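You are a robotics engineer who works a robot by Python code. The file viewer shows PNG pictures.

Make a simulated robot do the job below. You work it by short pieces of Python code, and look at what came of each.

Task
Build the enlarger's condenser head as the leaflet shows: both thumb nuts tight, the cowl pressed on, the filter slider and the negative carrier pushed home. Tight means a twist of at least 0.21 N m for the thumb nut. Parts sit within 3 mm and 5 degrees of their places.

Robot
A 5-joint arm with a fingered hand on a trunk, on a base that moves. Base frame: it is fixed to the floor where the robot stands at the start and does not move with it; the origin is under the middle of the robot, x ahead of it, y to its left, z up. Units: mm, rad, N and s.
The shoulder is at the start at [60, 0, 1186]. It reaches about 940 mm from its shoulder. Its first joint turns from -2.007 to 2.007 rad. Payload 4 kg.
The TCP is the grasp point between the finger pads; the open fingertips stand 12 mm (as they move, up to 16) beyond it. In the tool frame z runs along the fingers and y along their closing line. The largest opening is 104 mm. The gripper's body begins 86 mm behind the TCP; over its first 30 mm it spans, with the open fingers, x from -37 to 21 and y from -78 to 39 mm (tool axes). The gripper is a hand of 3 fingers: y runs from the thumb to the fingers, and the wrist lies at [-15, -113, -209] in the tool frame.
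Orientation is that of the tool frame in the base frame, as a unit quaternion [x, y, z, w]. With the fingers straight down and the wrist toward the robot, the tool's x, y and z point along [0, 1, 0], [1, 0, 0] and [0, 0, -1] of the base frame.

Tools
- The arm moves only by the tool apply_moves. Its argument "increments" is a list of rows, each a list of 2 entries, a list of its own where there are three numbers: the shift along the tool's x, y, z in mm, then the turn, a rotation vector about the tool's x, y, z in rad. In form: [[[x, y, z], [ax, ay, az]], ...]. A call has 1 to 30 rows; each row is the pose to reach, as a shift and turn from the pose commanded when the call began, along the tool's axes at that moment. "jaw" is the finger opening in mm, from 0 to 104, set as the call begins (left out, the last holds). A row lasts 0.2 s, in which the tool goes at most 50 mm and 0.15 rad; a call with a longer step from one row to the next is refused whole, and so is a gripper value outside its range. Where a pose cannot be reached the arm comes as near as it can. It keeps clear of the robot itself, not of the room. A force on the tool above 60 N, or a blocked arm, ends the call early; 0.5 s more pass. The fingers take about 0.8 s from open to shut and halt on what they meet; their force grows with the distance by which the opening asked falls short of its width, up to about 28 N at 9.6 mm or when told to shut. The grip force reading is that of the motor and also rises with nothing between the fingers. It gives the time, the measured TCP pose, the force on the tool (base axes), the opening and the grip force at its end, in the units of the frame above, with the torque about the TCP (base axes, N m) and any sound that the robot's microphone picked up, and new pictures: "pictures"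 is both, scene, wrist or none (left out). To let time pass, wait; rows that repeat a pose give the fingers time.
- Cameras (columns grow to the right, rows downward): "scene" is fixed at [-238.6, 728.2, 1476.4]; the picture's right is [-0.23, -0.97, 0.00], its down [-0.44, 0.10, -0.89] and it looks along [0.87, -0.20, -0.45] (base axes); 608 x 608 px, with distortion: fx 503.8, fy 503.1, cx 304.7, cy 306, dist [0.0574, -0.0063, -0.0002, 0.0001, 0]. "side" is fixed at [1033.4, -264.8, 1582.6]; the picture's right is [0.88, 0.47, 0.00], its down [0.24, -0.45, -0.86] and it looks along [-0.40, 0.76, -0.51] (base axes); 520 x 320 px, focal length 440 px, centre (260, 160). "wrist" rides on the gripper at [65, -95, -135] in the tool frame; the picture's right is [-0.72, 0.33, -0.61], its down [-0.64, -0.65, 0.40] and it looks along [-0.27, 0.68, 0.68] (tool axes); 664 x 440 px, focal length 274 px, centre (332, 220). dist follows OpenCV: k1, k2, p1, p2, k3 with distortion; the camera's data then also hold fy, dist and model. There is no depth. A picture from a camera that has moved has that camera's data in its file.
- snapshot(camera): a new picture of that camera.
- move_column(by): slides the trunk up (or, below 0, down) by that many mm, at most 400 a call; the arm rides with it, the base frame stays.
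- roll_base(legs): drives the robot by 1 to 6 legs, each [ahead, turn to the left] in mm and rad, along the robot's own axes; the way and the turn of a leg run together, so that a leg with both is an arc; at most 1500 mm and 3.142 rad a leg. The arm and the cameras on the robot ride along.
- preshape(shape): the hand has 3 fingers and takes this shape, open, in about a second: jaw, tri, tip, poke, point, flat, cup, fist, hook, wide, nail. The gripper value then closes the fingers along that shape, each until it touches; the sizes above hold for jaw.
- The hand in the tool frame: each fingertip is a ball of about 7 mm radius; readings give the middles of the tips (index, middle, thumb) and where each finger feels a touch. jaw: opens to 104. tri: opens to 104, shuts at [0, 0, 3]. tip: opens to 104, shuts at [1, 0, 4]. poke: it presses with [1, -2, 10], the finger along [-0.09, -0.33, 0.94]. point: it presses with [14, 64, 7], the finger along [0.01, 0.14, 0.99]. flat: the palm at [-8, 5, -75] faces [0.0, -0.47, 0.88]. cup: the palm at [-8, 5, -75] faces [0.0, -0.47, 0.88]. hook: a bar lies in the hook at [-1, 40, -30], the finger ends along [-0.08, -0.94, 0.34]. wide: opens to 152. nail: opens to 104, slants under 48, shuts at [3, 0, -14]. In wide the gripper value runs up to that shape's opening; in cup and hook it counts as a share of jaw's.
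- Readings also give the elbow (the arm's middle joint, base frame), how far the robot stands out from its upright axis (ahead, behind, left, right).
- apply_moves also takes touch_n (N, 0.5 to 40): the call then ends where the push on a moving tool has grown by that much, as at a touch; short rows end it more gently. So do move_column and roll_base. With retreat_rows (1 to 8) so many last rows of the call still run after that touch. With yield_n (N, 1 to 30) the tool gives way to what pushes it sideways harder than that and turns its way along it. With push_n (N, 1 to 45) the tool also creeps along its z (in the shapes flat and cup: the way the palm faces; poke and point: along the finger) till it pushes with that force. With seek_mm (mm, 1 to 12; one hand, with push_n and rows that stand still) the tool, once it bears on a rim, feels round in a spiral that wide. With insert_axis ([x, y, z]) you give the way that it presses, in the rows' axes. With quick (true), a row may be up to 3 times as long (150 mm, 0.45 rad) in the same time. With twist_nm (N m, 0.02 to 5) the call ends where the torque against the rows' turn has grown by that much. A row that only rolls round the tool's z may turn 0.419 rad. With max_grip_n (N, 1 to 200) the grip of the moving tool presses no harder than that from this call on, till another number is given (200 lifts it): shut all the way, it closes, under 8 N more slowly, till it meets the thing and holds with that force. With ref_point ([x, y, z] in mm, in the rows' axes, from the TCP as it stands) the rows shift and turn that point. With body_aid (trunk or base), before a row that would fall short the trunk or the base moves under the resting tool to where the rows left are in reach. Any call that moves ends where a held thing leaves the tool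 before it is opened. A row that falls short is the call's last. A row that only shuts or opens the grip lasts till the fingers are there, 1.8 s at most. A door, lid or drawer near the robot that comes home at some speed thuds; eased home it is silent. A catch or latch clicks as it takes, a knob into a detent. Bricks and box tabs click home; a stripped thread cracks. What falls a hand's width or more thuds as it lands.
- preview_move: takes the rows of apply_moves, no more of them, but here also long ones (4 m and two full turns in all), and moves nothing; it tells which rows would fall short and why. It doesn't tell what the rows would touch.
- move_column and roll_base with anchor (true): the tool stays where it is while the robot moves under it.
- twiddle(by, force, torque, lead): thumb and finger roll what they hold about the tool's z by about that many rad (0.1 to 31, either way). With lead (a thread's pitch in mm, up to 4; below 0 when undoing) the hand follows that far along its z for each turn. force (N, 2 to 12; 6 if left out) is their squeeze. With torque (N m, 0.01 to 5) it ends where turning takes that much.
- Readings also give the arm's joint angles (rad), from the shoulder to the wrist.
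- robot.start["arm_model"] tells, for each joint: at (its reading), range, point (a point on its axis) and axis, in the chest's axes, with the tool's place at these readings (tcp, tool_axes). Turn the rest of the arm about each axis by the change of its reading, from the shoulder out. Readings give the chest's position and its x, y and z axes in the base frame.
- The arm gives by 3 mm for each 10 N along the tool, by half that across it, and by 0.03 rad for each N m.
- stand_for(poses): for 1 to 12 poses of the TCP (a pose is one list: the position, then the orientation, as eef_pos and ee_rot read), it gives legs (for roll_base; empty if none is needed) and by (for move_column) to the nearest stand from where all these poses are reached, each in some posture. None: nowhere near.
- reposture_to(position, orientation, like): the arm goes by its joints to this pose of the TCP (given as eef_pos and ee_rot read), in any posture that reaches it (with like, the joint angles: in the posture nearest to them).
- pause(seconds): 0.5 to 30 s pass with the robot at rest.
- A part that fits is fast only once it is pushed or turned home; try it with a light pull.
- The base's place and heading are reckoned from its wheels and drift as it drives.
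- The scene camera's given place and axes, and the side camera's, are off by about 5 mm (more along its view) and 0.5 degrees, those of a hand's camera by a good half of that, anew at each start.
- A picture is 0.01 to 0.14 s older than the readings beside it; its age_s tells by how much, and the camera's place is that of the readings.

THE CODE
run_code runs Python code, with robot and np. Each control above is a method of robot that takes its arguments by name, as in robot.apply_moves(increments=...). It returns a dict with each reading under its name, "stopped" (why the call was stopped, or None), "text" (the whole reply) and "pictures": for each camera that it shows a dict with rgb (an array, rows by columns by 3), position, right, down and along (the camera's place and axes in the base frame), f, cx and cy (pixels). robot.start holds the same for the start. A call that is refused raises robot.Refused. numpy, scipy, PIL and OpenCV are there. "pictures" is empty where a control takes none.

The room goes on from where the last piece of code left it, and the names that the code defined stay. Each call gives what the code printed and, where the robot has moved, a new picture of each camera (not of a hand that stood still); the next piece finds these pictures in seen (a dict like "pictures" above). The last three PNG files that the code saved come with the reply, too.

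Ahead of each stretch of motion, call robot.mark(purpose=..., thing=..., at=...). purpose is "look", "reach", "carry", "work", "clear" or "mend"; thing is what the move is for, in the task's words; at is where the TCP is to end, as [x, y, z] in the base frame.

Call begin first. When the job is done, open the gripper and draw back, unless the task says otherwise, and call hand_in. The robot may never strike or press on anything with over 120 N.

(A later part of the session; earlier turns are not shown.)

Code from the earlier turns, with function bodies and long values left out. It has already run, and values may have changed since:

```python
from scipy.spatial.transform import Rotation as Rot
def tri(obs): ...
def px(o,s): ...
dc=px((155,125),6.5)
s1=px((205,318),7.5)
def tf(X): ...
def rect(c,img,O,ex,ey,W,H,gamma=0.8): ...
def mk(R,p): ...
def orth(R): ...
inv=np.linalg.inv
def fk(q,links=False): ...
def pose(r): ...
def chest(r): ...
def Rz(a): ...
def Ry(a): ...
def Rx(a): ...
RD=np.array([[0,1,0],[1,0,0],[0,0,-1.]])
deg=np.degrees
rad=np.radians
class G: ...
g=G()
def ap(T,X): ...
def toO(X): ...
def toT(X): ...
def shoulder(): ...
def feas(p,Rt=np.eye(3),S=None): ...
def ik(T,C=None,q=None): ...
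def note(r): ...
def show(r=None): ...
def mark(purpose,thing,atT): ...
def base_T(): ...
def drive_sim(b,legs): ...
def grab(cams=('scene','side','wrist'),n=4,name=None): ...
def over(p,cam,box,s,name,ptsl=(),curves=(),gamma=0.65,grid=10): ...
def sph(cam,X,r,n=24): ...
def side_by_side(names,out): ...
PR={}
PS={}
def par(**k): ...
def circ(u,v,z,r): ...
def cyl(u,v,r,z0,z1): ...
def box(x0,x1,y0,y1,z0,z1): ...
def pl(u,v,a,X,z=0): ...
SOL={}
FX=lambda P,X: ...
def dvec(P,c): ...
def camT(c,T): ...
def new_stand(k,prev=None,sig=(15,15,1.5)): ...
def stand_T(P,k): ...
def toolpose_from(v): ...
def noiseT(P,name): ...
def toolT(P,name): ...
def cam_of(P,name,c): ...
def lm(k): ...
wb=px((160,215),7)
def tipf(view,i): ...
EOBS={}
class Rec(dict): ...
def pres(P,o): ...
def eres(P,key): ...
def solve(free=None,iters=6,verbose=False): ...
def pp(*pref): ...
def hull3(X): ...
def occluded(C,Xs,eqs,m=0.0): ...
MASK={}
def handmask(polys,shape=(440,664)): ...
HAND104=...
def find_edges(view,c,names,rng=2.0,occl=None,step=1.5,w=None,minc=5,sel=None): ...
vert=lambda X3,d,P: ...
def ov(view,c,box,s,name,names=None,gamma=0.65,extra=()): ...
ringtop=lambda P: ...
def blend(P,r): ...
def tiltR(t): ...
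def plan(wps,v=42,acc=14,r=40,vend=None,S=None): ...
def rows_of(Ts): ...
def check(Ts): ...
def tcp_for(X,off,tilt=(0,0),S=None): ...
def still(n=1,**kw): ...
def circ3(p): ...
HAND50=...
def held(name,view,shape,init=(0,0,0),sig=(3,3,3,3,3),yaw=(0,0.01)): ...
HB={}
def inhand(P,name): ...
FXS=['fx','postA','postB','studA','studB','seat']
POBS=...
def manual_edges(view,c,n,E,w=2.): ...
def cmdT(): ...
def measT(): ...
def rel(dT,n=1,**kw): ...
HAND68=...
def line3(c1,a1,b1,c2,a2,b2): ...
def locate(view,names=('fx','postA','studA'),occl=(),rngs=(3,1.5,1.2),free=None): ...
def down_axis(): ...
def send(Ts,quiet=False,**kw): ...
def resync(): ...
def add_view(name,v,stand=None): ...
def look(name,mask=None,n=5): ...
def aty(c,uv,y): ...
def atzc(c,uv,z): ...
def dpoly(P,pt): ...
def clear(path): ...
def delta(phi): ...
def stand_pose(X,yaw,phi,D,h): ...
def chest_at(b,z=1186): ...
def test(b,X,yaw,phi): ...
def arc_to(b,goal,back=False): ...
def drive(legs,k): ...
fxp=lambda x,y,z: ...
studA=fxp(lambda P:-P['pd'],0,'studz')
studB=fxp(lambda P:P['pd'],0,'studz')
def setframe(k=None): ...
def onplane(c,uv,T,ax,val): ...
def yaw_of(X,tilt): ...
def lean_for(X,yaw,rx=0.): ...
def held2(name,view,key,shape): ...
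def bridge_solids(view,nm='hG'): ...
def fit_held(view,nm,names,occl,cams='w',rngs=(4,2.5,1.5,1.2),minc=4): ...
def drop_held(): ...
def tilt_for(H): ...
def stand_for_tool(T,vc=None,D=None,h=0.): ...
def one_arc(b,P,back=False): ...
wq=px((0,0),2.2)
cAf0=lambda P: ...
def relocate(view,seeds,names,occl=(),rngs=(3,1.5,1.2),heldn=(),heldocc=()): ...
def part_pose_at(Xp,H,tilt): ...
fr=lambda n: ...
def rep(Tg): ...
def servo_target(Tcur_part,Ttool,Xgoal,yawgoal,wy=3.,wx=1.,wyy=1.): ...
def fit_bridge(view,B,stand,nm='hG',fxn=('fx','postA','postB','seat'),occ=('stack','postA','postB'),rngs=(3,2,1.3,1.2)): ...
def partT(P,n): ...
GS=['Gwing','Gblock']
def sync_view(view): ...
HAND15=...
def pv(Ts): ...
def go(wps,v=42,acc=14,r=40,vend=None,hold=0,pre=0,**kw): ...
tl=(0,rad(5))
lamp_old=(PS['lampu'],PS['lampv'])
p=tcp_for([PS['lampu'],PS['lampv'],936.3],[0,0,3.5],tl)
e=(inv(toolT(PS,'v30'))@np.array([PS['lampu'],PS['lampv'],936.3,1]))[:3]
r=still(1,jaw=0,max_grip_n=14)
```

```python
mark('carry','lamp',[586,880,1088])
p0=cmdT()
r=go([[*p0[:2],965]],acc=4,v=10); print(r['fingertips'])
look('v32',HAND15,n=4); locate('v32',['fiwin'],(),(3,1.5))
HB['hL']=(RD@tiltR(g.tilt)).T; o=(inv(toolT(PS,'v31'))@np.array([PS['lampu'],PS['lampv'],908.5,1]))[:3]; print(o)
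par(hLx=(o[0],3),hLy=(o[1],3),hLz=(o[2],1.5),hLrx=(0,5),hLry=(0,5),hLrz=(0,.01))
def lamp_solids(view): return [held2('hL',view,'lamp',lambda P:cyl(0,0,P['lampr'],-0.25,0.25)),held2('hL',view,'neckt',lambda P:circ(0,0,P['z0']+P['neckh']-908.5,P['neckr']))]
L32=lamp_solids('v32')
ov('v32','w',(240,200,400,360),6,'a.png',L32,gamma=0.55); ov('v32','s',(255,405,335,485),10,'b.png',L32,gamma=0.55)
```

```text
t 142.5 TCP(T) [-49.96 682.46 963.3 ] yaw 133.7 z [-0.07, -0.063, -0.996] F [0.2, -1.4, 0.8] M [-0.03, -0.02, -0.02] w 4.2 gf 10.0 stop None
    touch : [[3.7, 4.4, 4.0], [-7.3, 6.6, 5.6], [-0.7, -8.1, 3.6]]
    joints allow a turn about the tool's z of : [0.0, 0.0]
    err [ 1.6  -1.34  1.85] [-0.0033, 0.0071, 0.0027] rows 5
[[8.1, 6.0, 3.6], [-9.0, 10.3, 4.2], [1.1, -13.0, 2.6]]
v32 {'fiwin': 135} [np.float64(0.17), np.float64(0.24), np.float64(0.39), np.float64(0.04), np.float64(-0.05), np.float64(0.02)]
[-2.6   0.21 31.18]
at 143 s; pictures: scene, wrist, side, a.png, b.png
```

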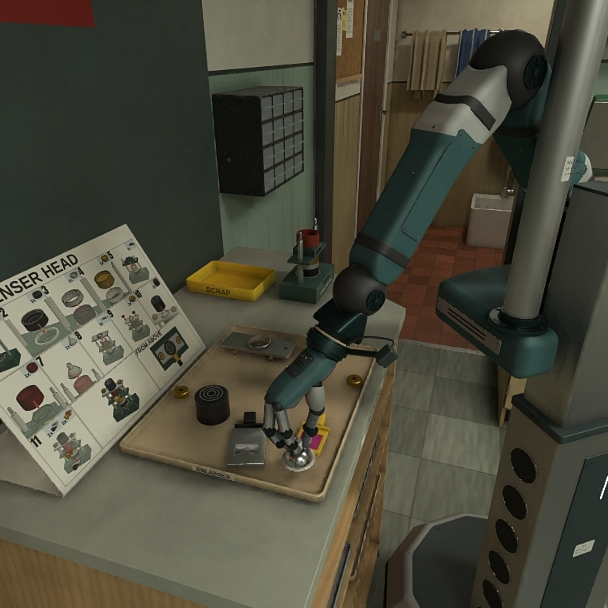

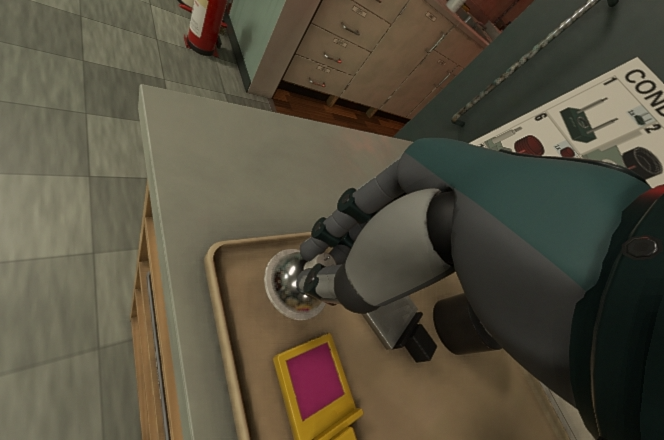

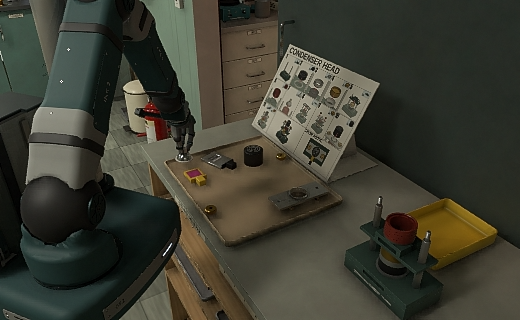

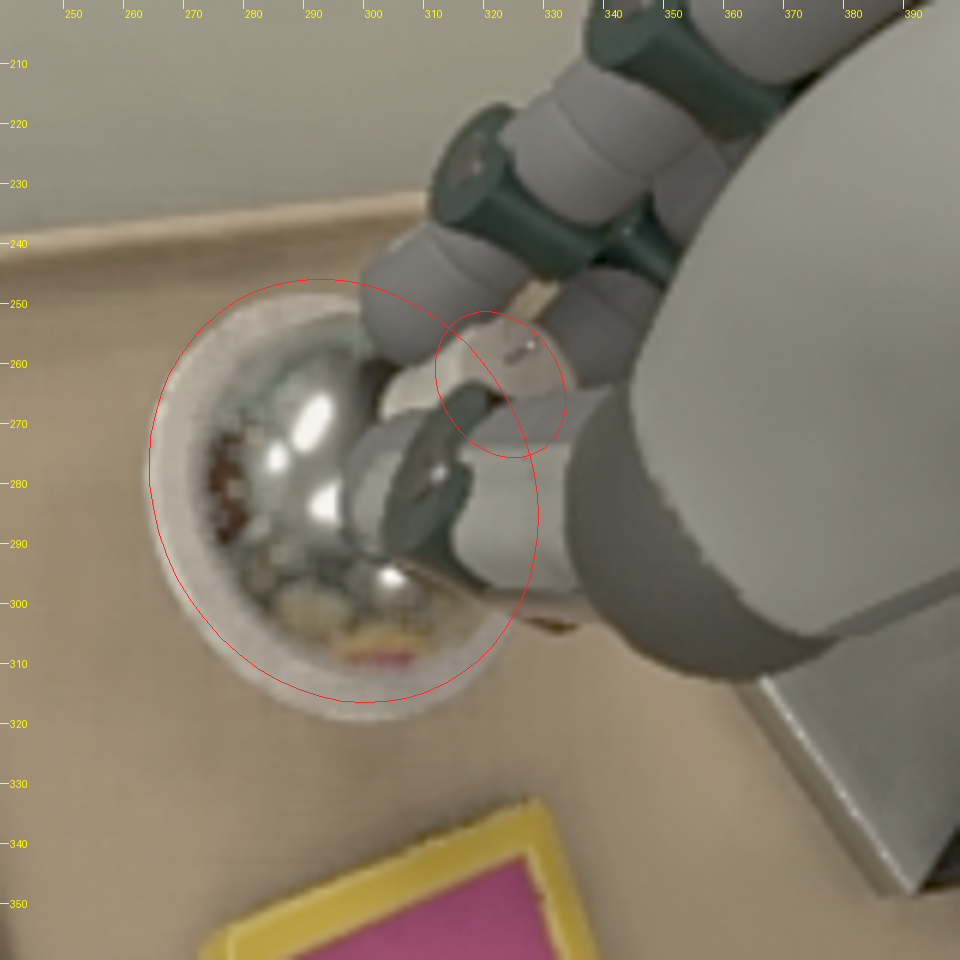

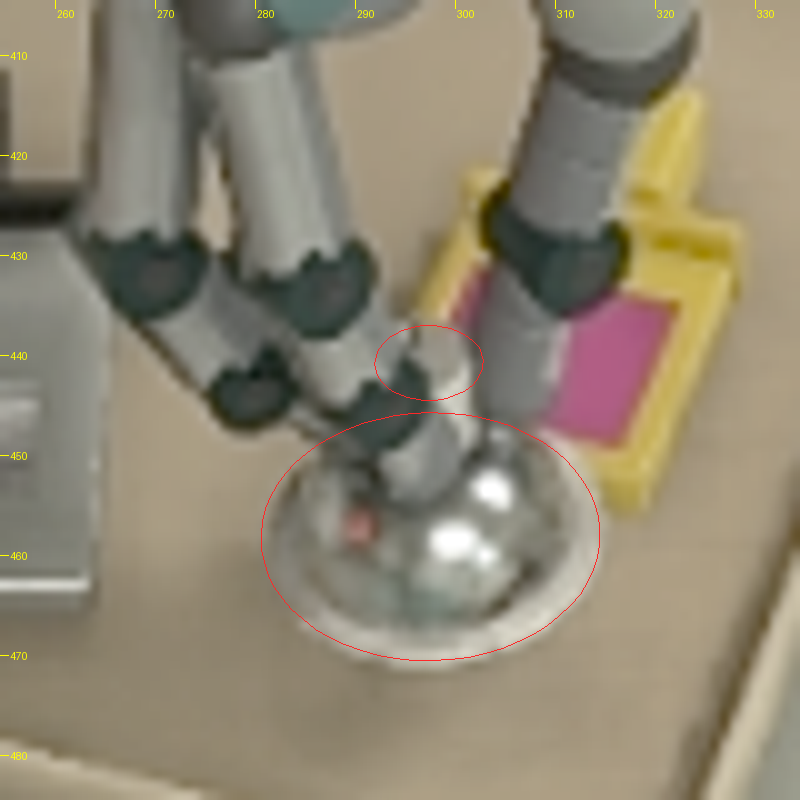

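```python
TL_=fit_held('v32','hL',L32[:1],[],cams='ws',rngs=(3,1.5,1.2)); drop_held()
axis=np.array([587.1,879.6])
p=tcp_for([*axis,1072],inhand(PS,'hL')[:3,3],g.tilt); p0=cmdT(); print(p)
r=go([[*p0[:2],1030],[380,800,1145],[p[0],p[1],1148],p],r=[60,120,30],v=42,acc=10,vend=4,hold=1)
look('v33',HAND15); L33=lamp_solids('v33')
locate('v33',['fx','postA','studA','Gwing'],L33[:1]+['Gblock','stack','R'])
MASK['v33','d']=handmask([[(385,160),(425,160),(420,200),(388,200)]],(320,520))
TL_=fit_held('v33','hL',L33[:1],[],cams='wd',rngs=(2.5,1.5,1.2))
ov('v33','w',(200,200,400,385),5,'a.png',FXS+['R']+L33,gamma=0.45); ov('v33','d',(365,175,440,255),12,'b.png',['R']+L33,gamma=0.5); ov('v33','s',(280,200,340,255),14,'c.png',['R']+L33,gamma=0.5)
```

```text
hLx=-3.32(0.11)  hLy=-0.97(0.14)  hLz=32.98(0.24)  hLrx=2.16(0.68)  hLry=2.03(0.54)  hLrz=-0.00(0.01)
[[-0.691, -0.723, 0.009, -49.585], [0.722, -0.69, 0.051, 683.75], [-0.03, 0.042, 0.999, 931.889], [0.0, 0.0, 0.0, 1.0]]
[ 587.16  880.67 1105.14]
t 147.4 TCP(T) [ 587.24  878.03 1101.7 ] yaw 62.6 z [-0.081, 0.034, -0.996] F [-0.3, -0.1, -0.5] M [0.03, 0.02, -0.04] w 3.8 gf 14.3 stop None
    touch : [[3.4, 3.9, 4.4], [-6.4, 7.0, 4.5], [-0.4, -7.0, 3.1]]
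    joints allow a turn about the tool's z of : [0.0, 0.0]
    err [-1.57 -2.31  3.32] [0.0063, 0.0002, 0.0084] rows 24
v33 {'fx': 216, 'postA': 30, 'studA': 10, 'Gwing': 128} [np.float64(0.69), np.float64(-0.06), np.float64(-0.5), np.float64(-0.57), np.float64(-0.19), np.float64(-0.05)]
hLx=-3.01(0.14)  hLy=-1.55(0.20)  hLz=31.98(0.32)  hLrx=3.95(0.72)  hLry=3.64(0.60)  hLrz=0.00(0.01)
[[0.458, -0.885, 0.088, 587.178], [0.886, 0.462, 0.036, 876.754], [-0.072, 0.061, 0.996, 1068.352], [0.0, 0.0, 0.0, 1.0]]
at 147 s; pictures: scene, wrist, side, a.png, b.png, c.png
```

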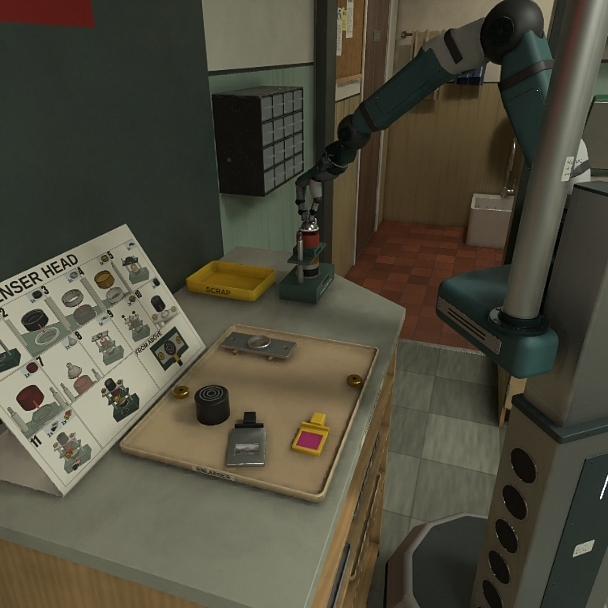

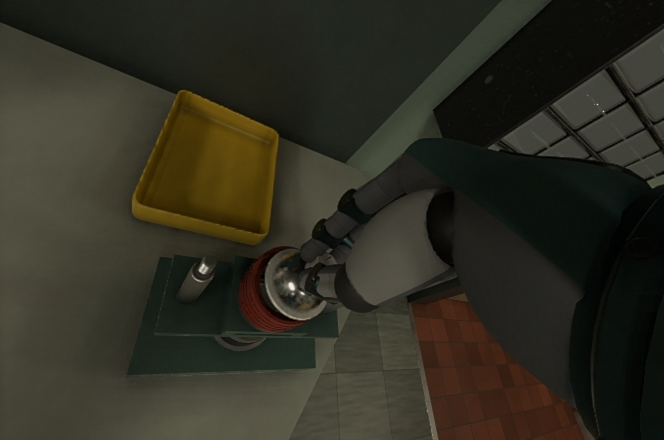

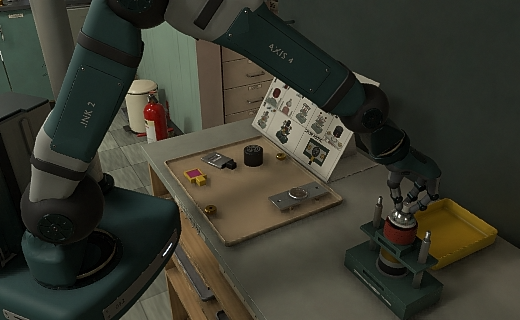

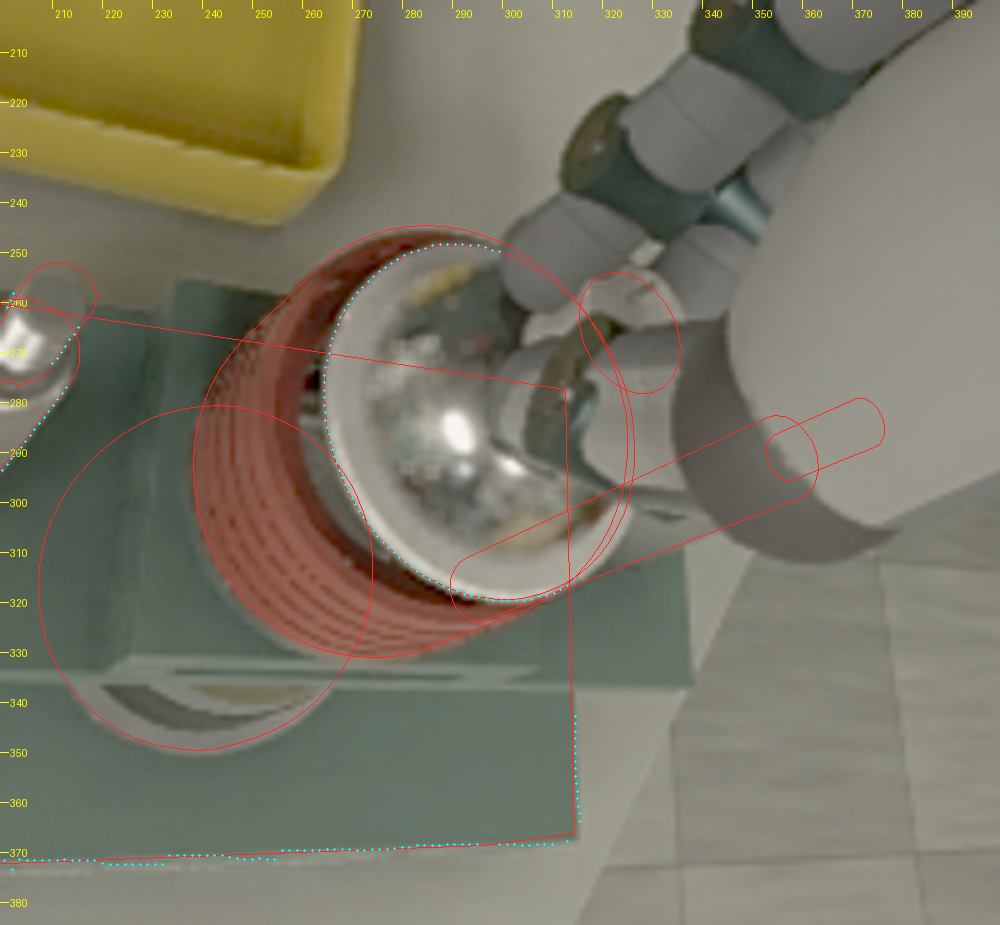

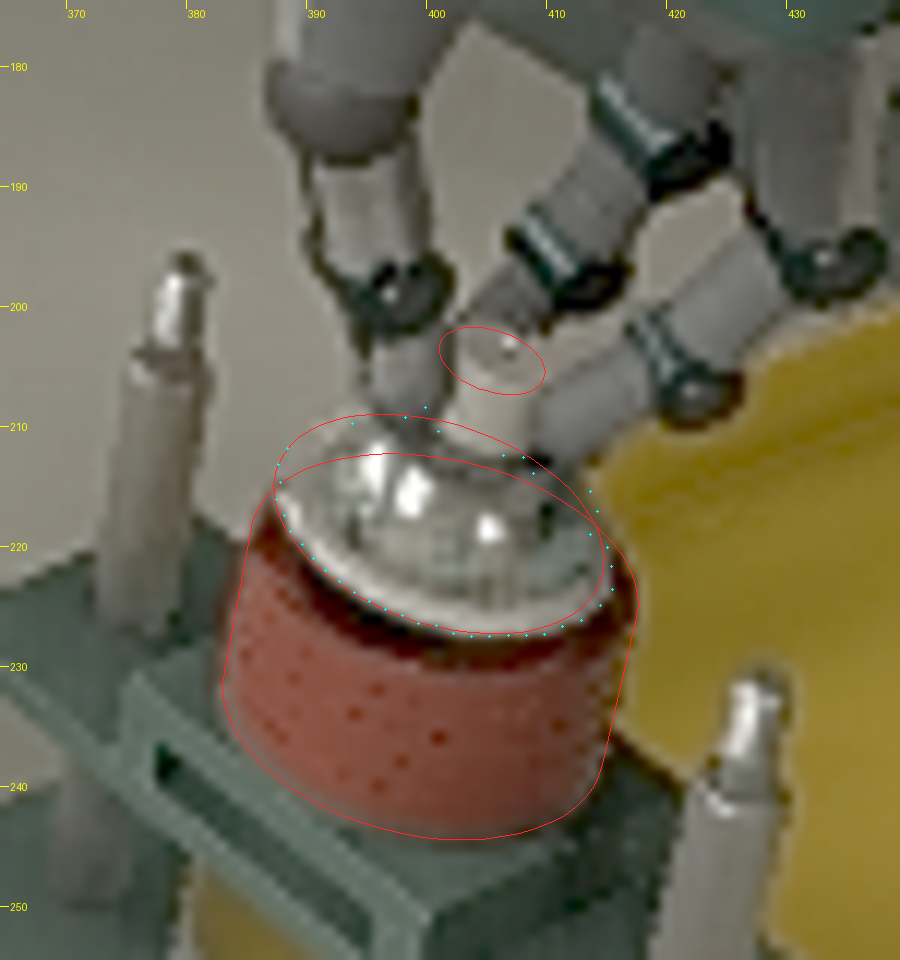

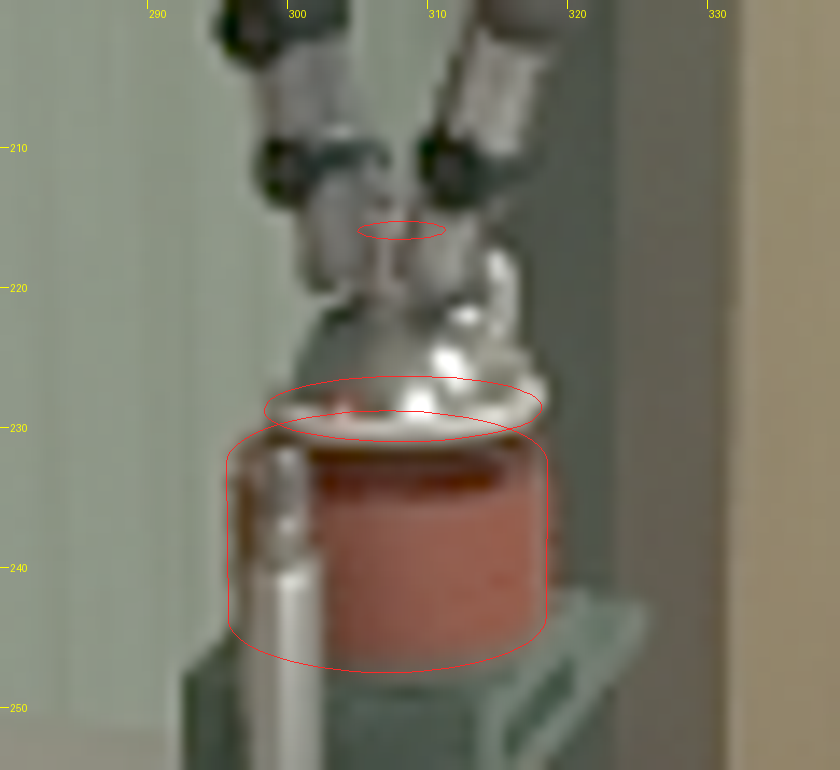

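```python
drop_held()
Tt=toolT(PS,'v33'); Tq=TL_.copy()
Tq[:3,:3]=Rot.from_rotvec(0.8*Rot.from_matrix(TL_[:3,:3]@Rz(-np.arctan2(TL_[1,0],TL_[0,0]))).as_rotvec()).as_matrix()@Rz(np.arctan2(TL_[1,0],TL_[0,0]))
x,Tp=servo_target(Tq,Tt,np.array([587.0,879.4,1065]),68,wy=0.0); print(x[:3],deg(x[3:]),Tp[:3,2:])
r=go([x],v=8,acc=5)
r=still(8,push_n=3,insert_axis=down_axis()); print(r['fingertips'])
look('v34',HAND15); L34=lamp_solids('v34')
locate('v34',['fx','postA','studA','Gwing'],L34[:1]+['Gblock','stack','R'])
MASK['v34','d']=handmask([[(385,160),(425,160),(420,208),(388,208)]],(320,520))
TL_=fit_held('v34','hL',L34[:1],[],cams='wd',rngs=(3.5,2,1.2))
ov('v34','w',(220,210,370,350),7,'a.png',['R']+L34,gamma=0.45); ov('v34','d',(365,175,440,255),12,'b.png',['R']+L34,gamma=0.5); ov('v34','s',(280,200,340,255),14,'c.png',['R']+L34,gamma=0.5)
```

```text
[ 584.66  882.25 1101.78] [-3.29  2.16] [[  -0.   587. ]
 [  -0.   879.4]
 [   1.  1065. ]]
t 149.1 TCP(T) [ 585.43  879.75 1098.8 ] yaw 67.0 z [-0.018, 0.063, -0.998] F [-0.7, 0.4, 0.1] M [0.0, -0.01, -0.05] w 5.8 gf 13.5 stop None
    touch : [[4.0, 2.7, 3.6], [-6.9, 7.2, 5.0], [-2.3, -7.4, 3.3]]
    joints allow a turn about the tool's z of : [0.0, 0.0]
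    err [-1.77 -2.18  2.79] [0.0061, 0.003, 0.0087] rows 6
t 151.2 TCP(T) [ 584.61  880.55 1089.  ] yaw 67.0 z [-0.016, 0.067, -0.998] F [0.1, -0.4, 3.5] M [0.03, -0.07, -0.01] w 5.3 gf 13.6 stop None
    mean force : [-0.17, 0.0, 0.16]
    touch : [[4.7, 2.6, 2.8], [-7.2, 6.6, 6.2], [-1.2, -8.2, 3.8]]
    joints allow a turn about the tool's z of : [0.0, 0.0]
    err [-1.08 -2.31 12.63] [0.0016, 0.003, 0.0086] rows 8
[[9.1, 4.7, 4.0], [-8.8, 9.8, 5.0], [0.4, -12.6, 2.0]]
v34 {'fx': 222, 'postA': 40, 'studA': 13, 'Gwing': 199} [np.float64(0.15), np.float64(-0.97), np.float64(-0.57), np.float64(-0.04), np.float64(-0.28), np.float64(-0.04)]
hLx=-3.01(0.13)  hLy=-1.23(0.19)  hLz=30.66(0.31)  hLrx=1.50(0.75)  hLry=1.37(0.68)  hLrz=-0.00(0.01)
[[0.388, -0.921, -0.034, 587.286], [0.921, 0.389, -0.024, 879.72], [0.036, -0.022, 0.999, 1057.456], [0.0, 0.0, 0.0, 1.0]]
at 151 s; pictures: scene, wrist, side, a.png, b.png, c.png
```

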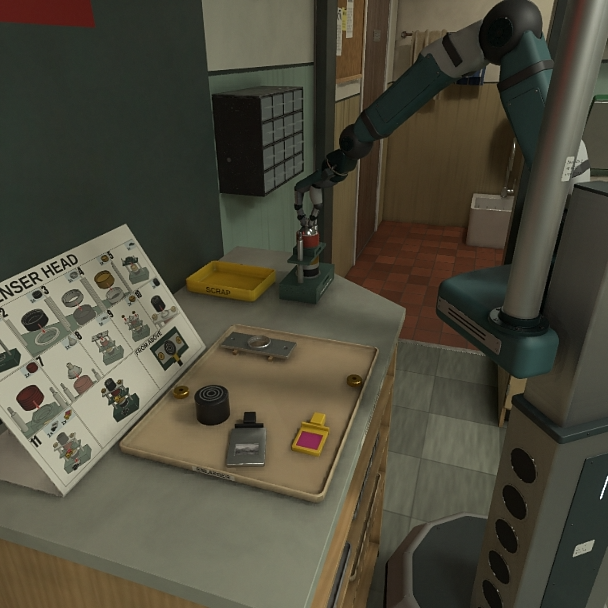

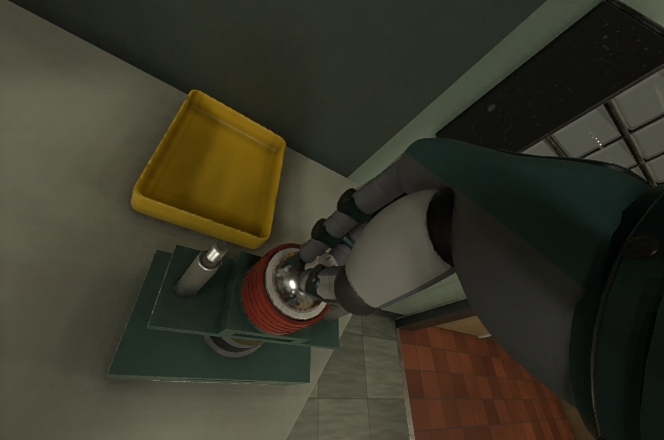

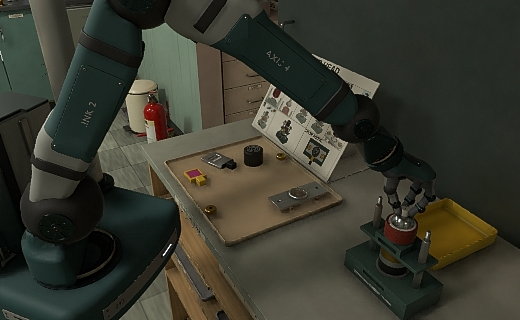

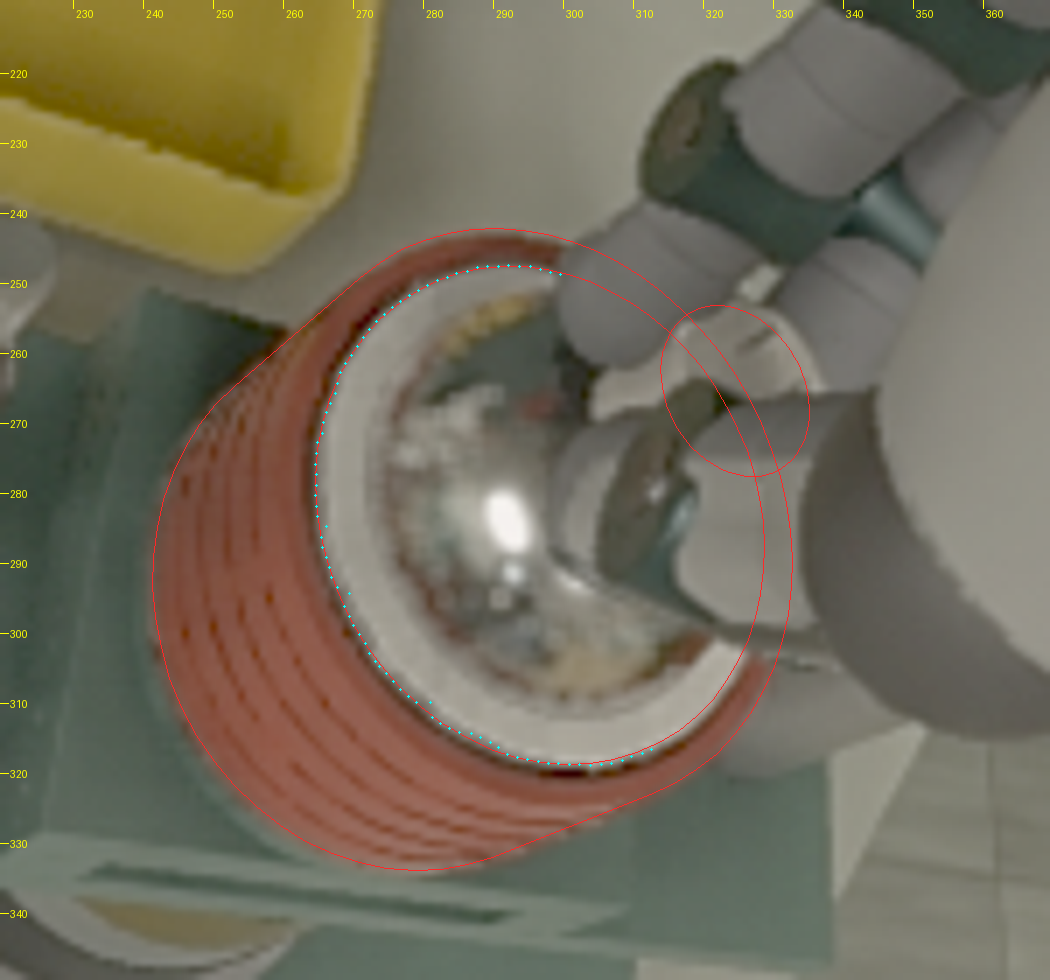

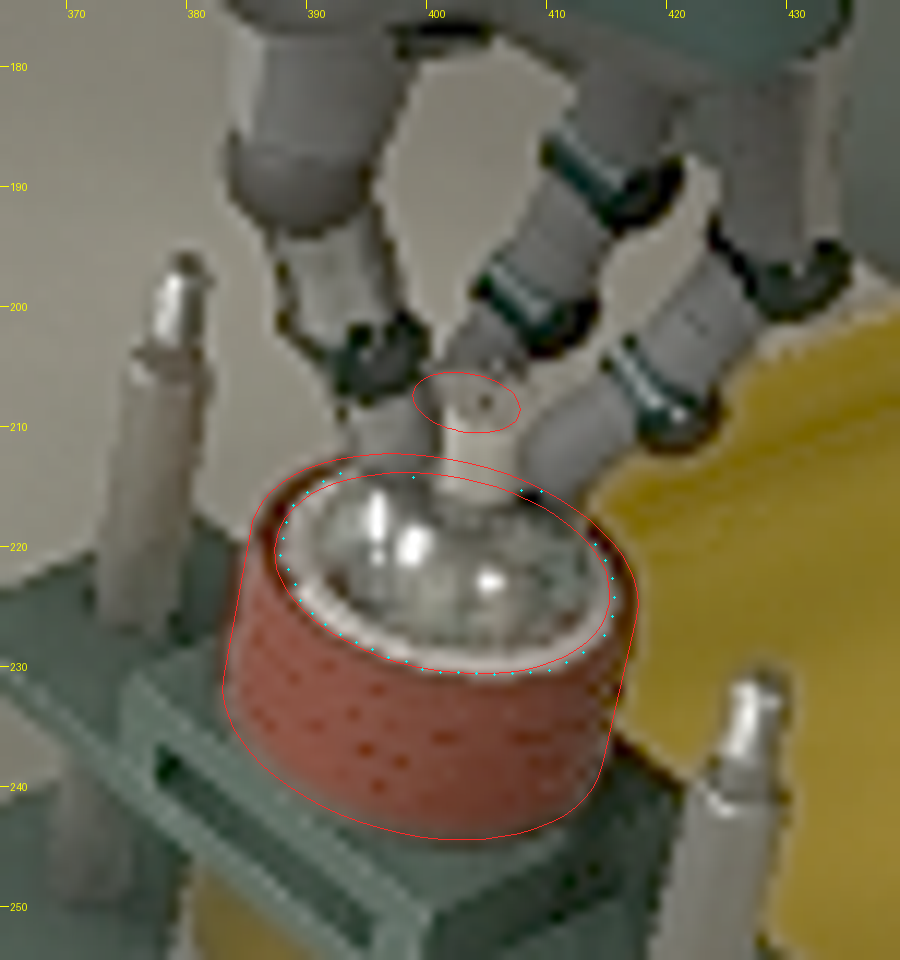

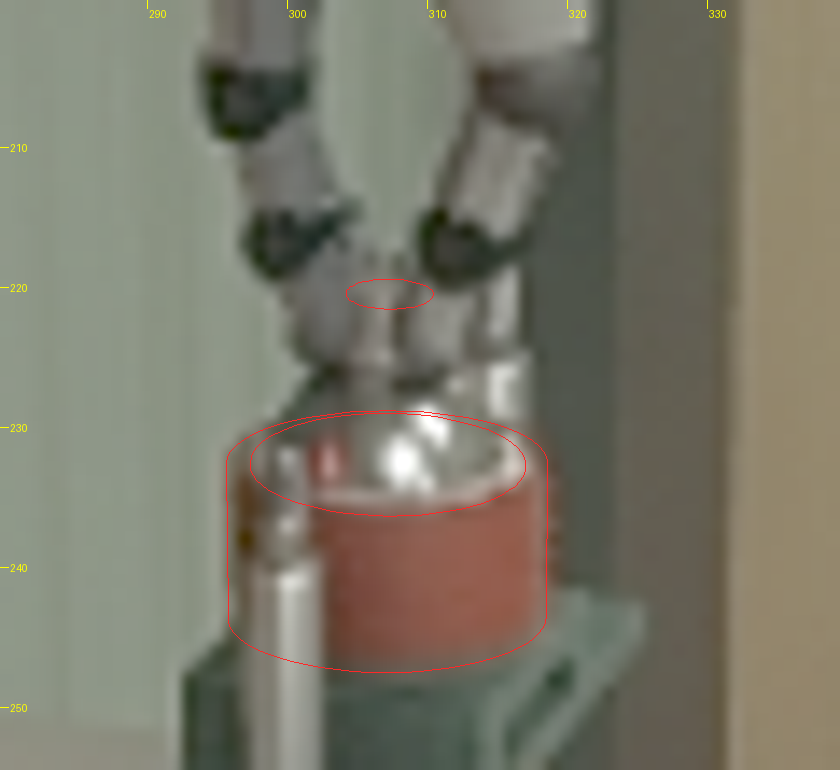

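```python
drop_held()
goal=stand_pose([254.3,880,920],180.4,-8.5,780,78); legs=arc_to(base_T(),goal); path=drive_sim(base_T(),legs)
print(goal,legs,clear(path),test(goal,[254.3,880,920],180.4,-8.5))
assert clear(path)>310
p0=cmdT(); S=toT(shoulder()); az=base_T()[2]+rad(80); pc=np.array([S[0]+430*np.cos(az),S[1]+430*np.sin(az),1145]); print(pc)
b=base_T(); tc=ap(inv(mk(Rz(b[2]),[*b[:2],0])),pc); print([ap(mk(Rz(b[2]),[*b[:2],0]),tc)[:2] for b in path[::10]])
mark('clear','lamp',pc)
r=note(robot.preshape(shape='jaw')); show()
r=go([[*p0[:2],1150],[400,770,1150,0,0],[*pc,0,0]],r=[35,100],v=46,acc=14,jaw=72)
mark('reach','top plate',[254,880,920])
r=drive(arc_to(base_T(),goal),5)
look('v35',HAND68)
ov('v35','w',(0,0,664,440),2.2,'a.png',['nut1','nut2','cowl','plate','fiwin']+FXS+GS+['R'],gamma=0.55)
```

```text
[1009.4   682.5     1.36] [[0.0, -0.9569951249166357], [850.3213356226046, 1.6546317975614215]] 314.12155959144377 (array([-1.59,  1.25,  0.8 ,  0.43, -0.24]), np.float64(0.01))
[ 203.36  713.92 1145.  ]
[array([203.36, 713.92]), array([306.48, 738.74]), array([412.54, 738.41]), array([515.5 , 712.97]), array([609.5 , 663.84]), array([651.3 , 715.74]), array([668.71, 780.06]), array([658.79, 845.95]), array([623.23, 902.3 ])]
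t 152.1 TCP(T) [ 585.41  879.98 1088.7 ] yaw 67.0 z [-0.018, 0.065, -0.998] F [0.6, -0.1, -0.4] M [0.02, -0.01, 0.01] w 95.8 gf 0.0 stop None
t 155.6 TCP(T) [ 204.07  713.5  1146.9 ] yaw 115.8 z [-0.005, -0.003, -1.0] F [-0.6, -1.2, -0.5] M [-0.02, -0.05, 0.0] w 70.5 gf 0.1 stop None
    joints allow a turn about the tool's z of : [0.0, 0.0]
    err [-0.45 -0.69 -1.9 ] [0.0002, 0.006, 0.005] rows 14
t 162.6 TCP(T) [ 611.89  908.02 1146.9 ] yaw 156.1 z [-0.001, -0.001, -1.0] F [0.5, 0.4, -0.9] M [0.02, -0.02, 0.03] w 70.5 gf 0.0 stop None
    cut short : leg 2
base [999.   692.66] 78.31200404117143 [286.0, 286.0, 493.0, 326.0]
at 163 s; pictures: scene, wrist, side, a.png
```

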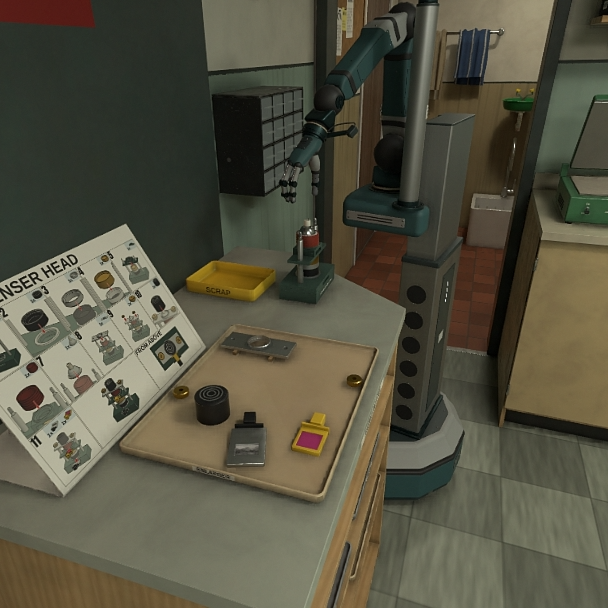

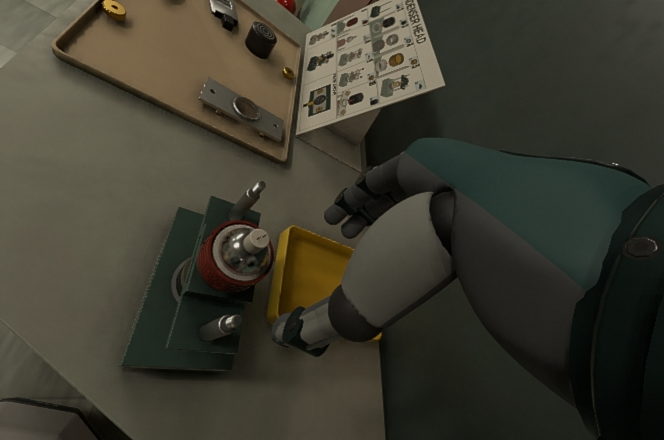

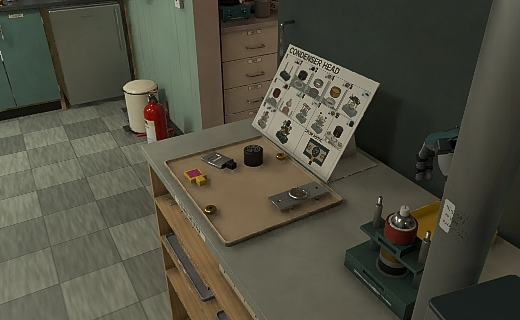

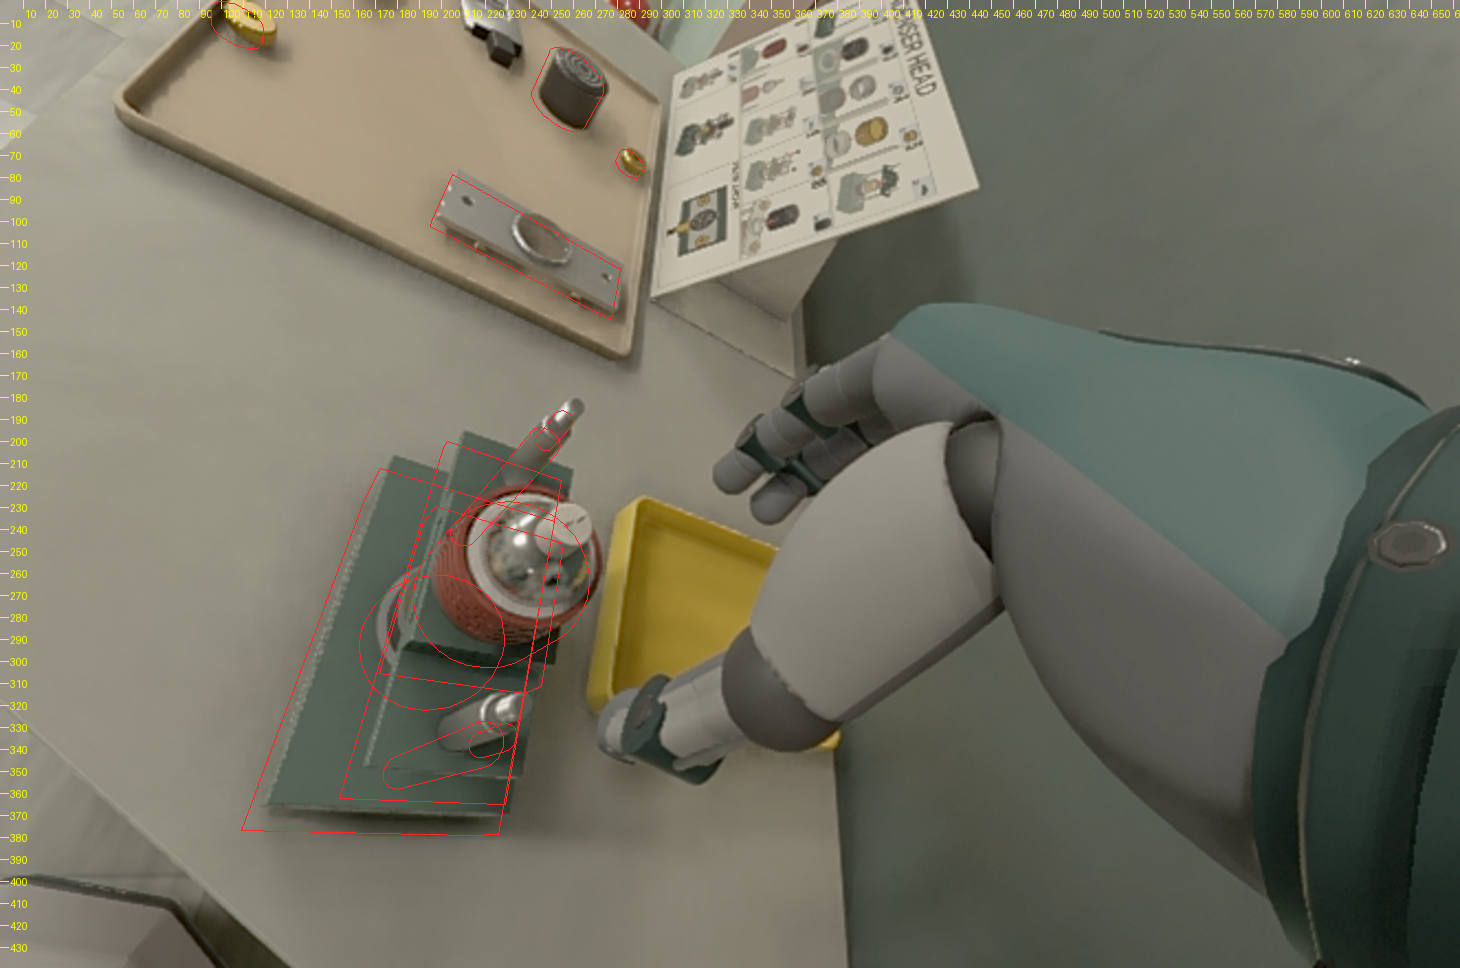

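```python
relocate('v35',[(studA,wq(579,406)),(studB,wq(518,706)),(lm('cowl'),wq(586,68)),(lm('plH1'),wq(467,201))],['nut2','cowl','fx','Gwing','R','postB'],occl=['Gblock','stack','postA'])
for k in list(EOBS):
    if k[2]=='plate': EOBS.pop(k)
par(plhr=(4.8,1),plv=(880,3),plu=(254.5,3),pla=(0.5,1),plw=(29,0.3))
PL=lambda P,X:pl(P['plu'],P['plv'],P['pla'],X)
SOL['pltop']=lambda P:PL(P,box(-P['plw'],P['plw'],-P['pll'],P['pll'],P['plz1'],P['plz1']))
h1=lambda P:PL(P,np.array([[0,-P['pd'],P['plz1']]]))[0]; h2=lambda P:PL(P,np.array([[0,P['pd'],P['plz1']]]))[0]
wz=px((100,20),8)
POBS+=[('v0','s',h1,s1(604,222),.4),('v0','s',h2,s1(208,155),.4),('v0','d',h1,dc(808,492),.4),('v0','d',h2,dc(1051,407),.4),('v1','w',h1,wb(968,641),.4),('v13','w',h1,wz(846,748),.4),('v13','w',h2,wz(1395,941),.4),('v14','w',h1,wq(605,936),.6),('v10','w',h2,px((90,55),3.4)(1062,1026),.6)]
solve(free=lambda n:n.startswith('pl'),iters=4); pp('pl')
Xp=np.array([PS['plu'],PS['plv'],916.]); phi=lean_for(Xp,180+PS['pla']); print(deg(phi))
ov('v35','w',(180,60,300,170),10,'a.png',['plate'],gamma=0.55,extra=[h1(PS),h2(PS)]); ov('v35','w',(110,170,290,380),5,'b.png',FXS+GS+['R'],gamma=0.55)
ov('v2','w',(380,300,520,440),7,'c.png',['plate'],gamma=0.55,extra=[h1(PS),h2(PS)])
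```

```text
seed res [-1.3 -0.4  0.7  0.4 -0.4  0.4  1.  -0.5  0.3]
{'nut2': 25, 'cowl': 71, 'fx': 129, 'Gwing': 140, 'R': 152, 'postB': 25}
o5u=30.44(0.68)  o5v=-26.09(0.97)  o5a=-1.61(0.12)
base [1009.02  688.91] 78.42 clear 326
plu=254.32(0.24)  plv=879.46(0.30)  pla=-0.05(0.23)  plw=29.00(0.30)  pll=75.00(0.30)  plz0=913.00(5.00)  plz1=919.97(0.37)  plhr=4.80(1.00)
-7.7953867910283705
at 163 s; pictures: a.png, b.png, c.png
```

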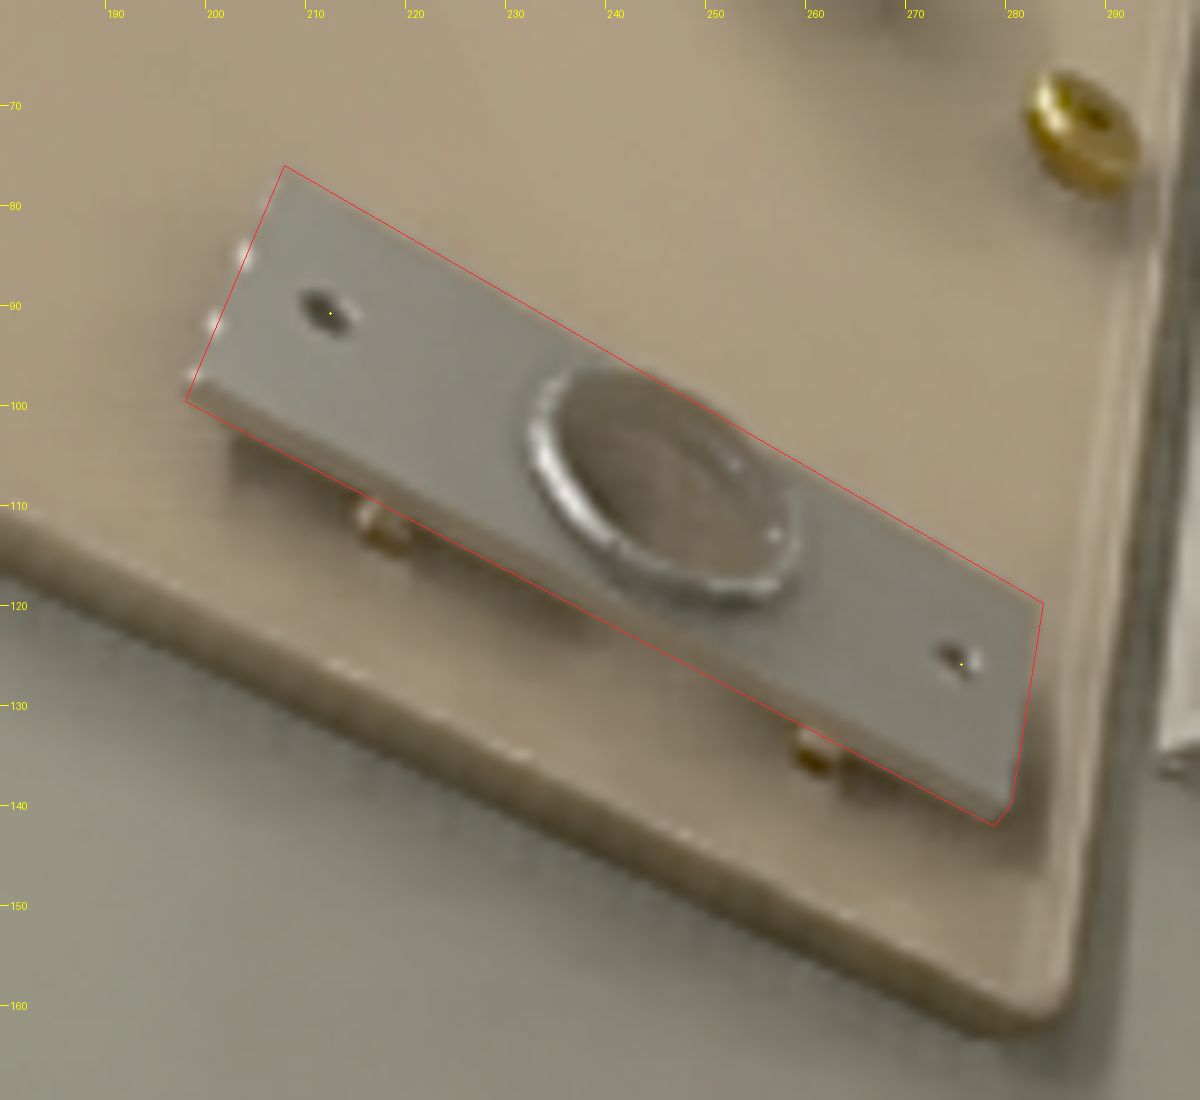

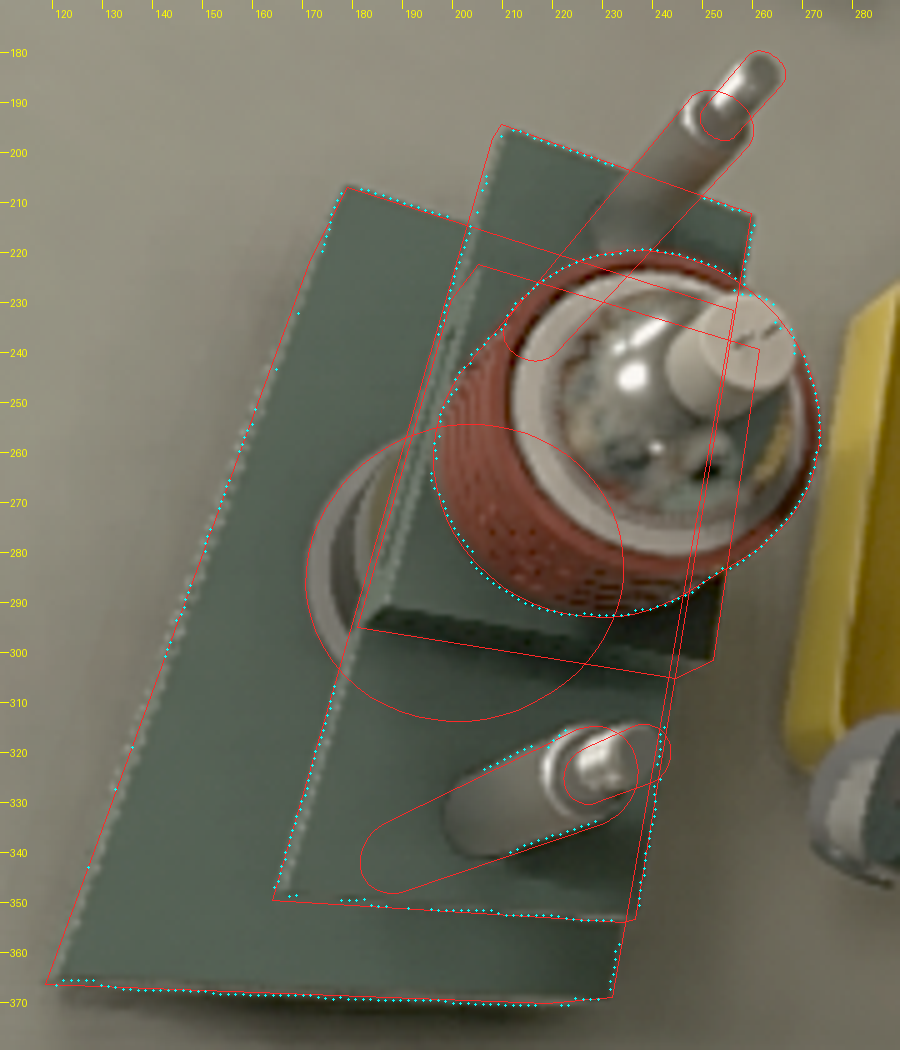

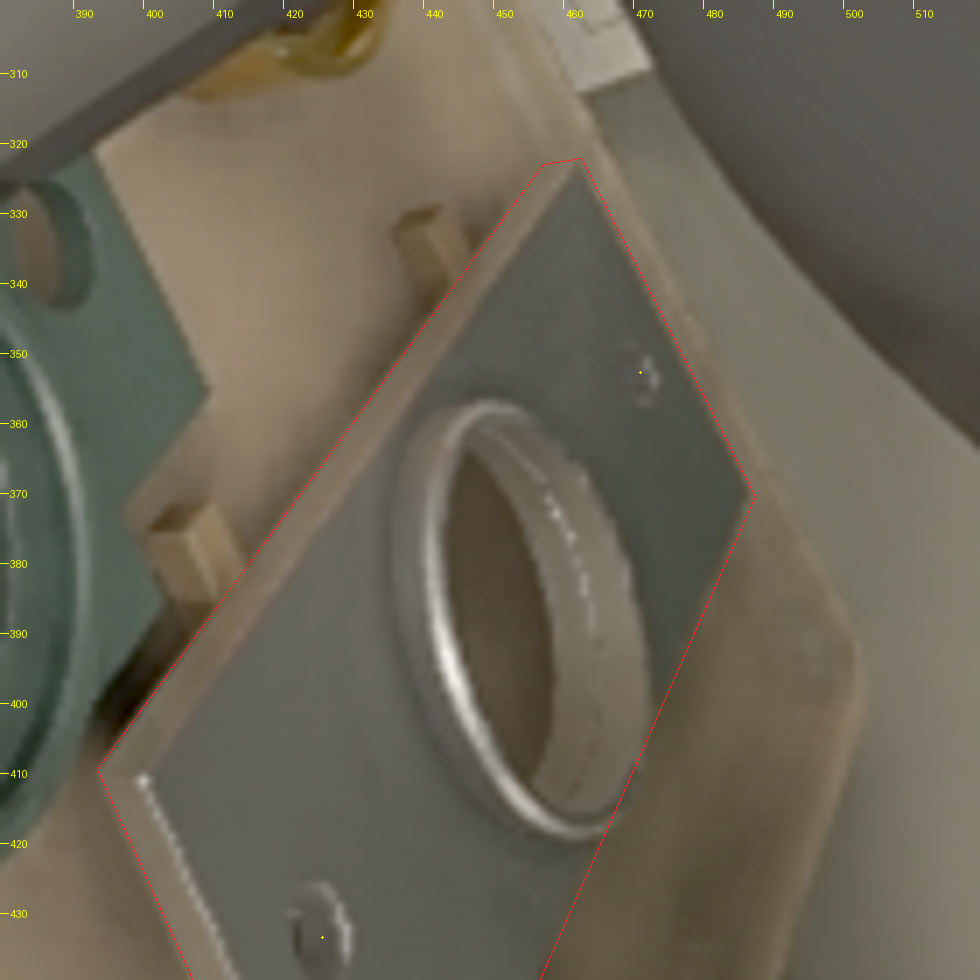

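```python
PS['plz0']=913.6; PR['plz0']=[913.6,0.4]
sync_view('v35')
tl=(0,phi); p=tcp_for(Xp,[-1.5,0,3.5],tl); print(p)
r=go([[380,880,1140,0,phi*0.7],[*p[:2],1040,*tl],[*p[:2],945,*tl]],r=[100,70],v=44,acc=13,vend=4,hold=1,jaw=70)
look('v36',HAND68)
locate('v36',['plate','nut1','fiwin'],(),(3,1.5,1.2))
Tn=toolT(PS,'v36'); print(Tn[:3,3],deg(np.arctan2(Tn[1,1],Tn[0,1])),cmdT())
ov('v36','w',(150,130,420,400),4,'a.png',['plate'],gamma=0.55,extra=[h1(PS),h2(PS)]); ov('v36','s',(205,290,310,370),10,'b.png',['plate'],gamma=0.55,extra=[sph(cam_of(PS,'v36','s'),X,7) for X in ap(Tn,g.r['fingertips'])])
```

```text
[254.32 877.5  919.26]
t 165.9 TCP(T) [255.   878.29 946.  ] yaw 179.8 z [-0.001, 0.134, -0.991] F [0.1, 0.5, -0.2] M [0.0, 0.01, 0.01] w 68.6 gf 0.0 stop None
    joints allow a turn about the tool's z of : [0.0, 0.0]
    err [-0.91 -0.68 -0.88] [-0.0009, 0.0015, 0.0044] rows 16
v36 {'plate': 267} [np.float64(-1.43), np.float64(-1.2), np.float64(0.94), np.float64(-0.02), np.float64(0.15), np.float64(-0.08)]
[254.   877.51 946.51] 179.73539468041017 [254.32 877.5  945.  ]
at 166 s; pictures: scene, wrist, side, a.png, b.png
```

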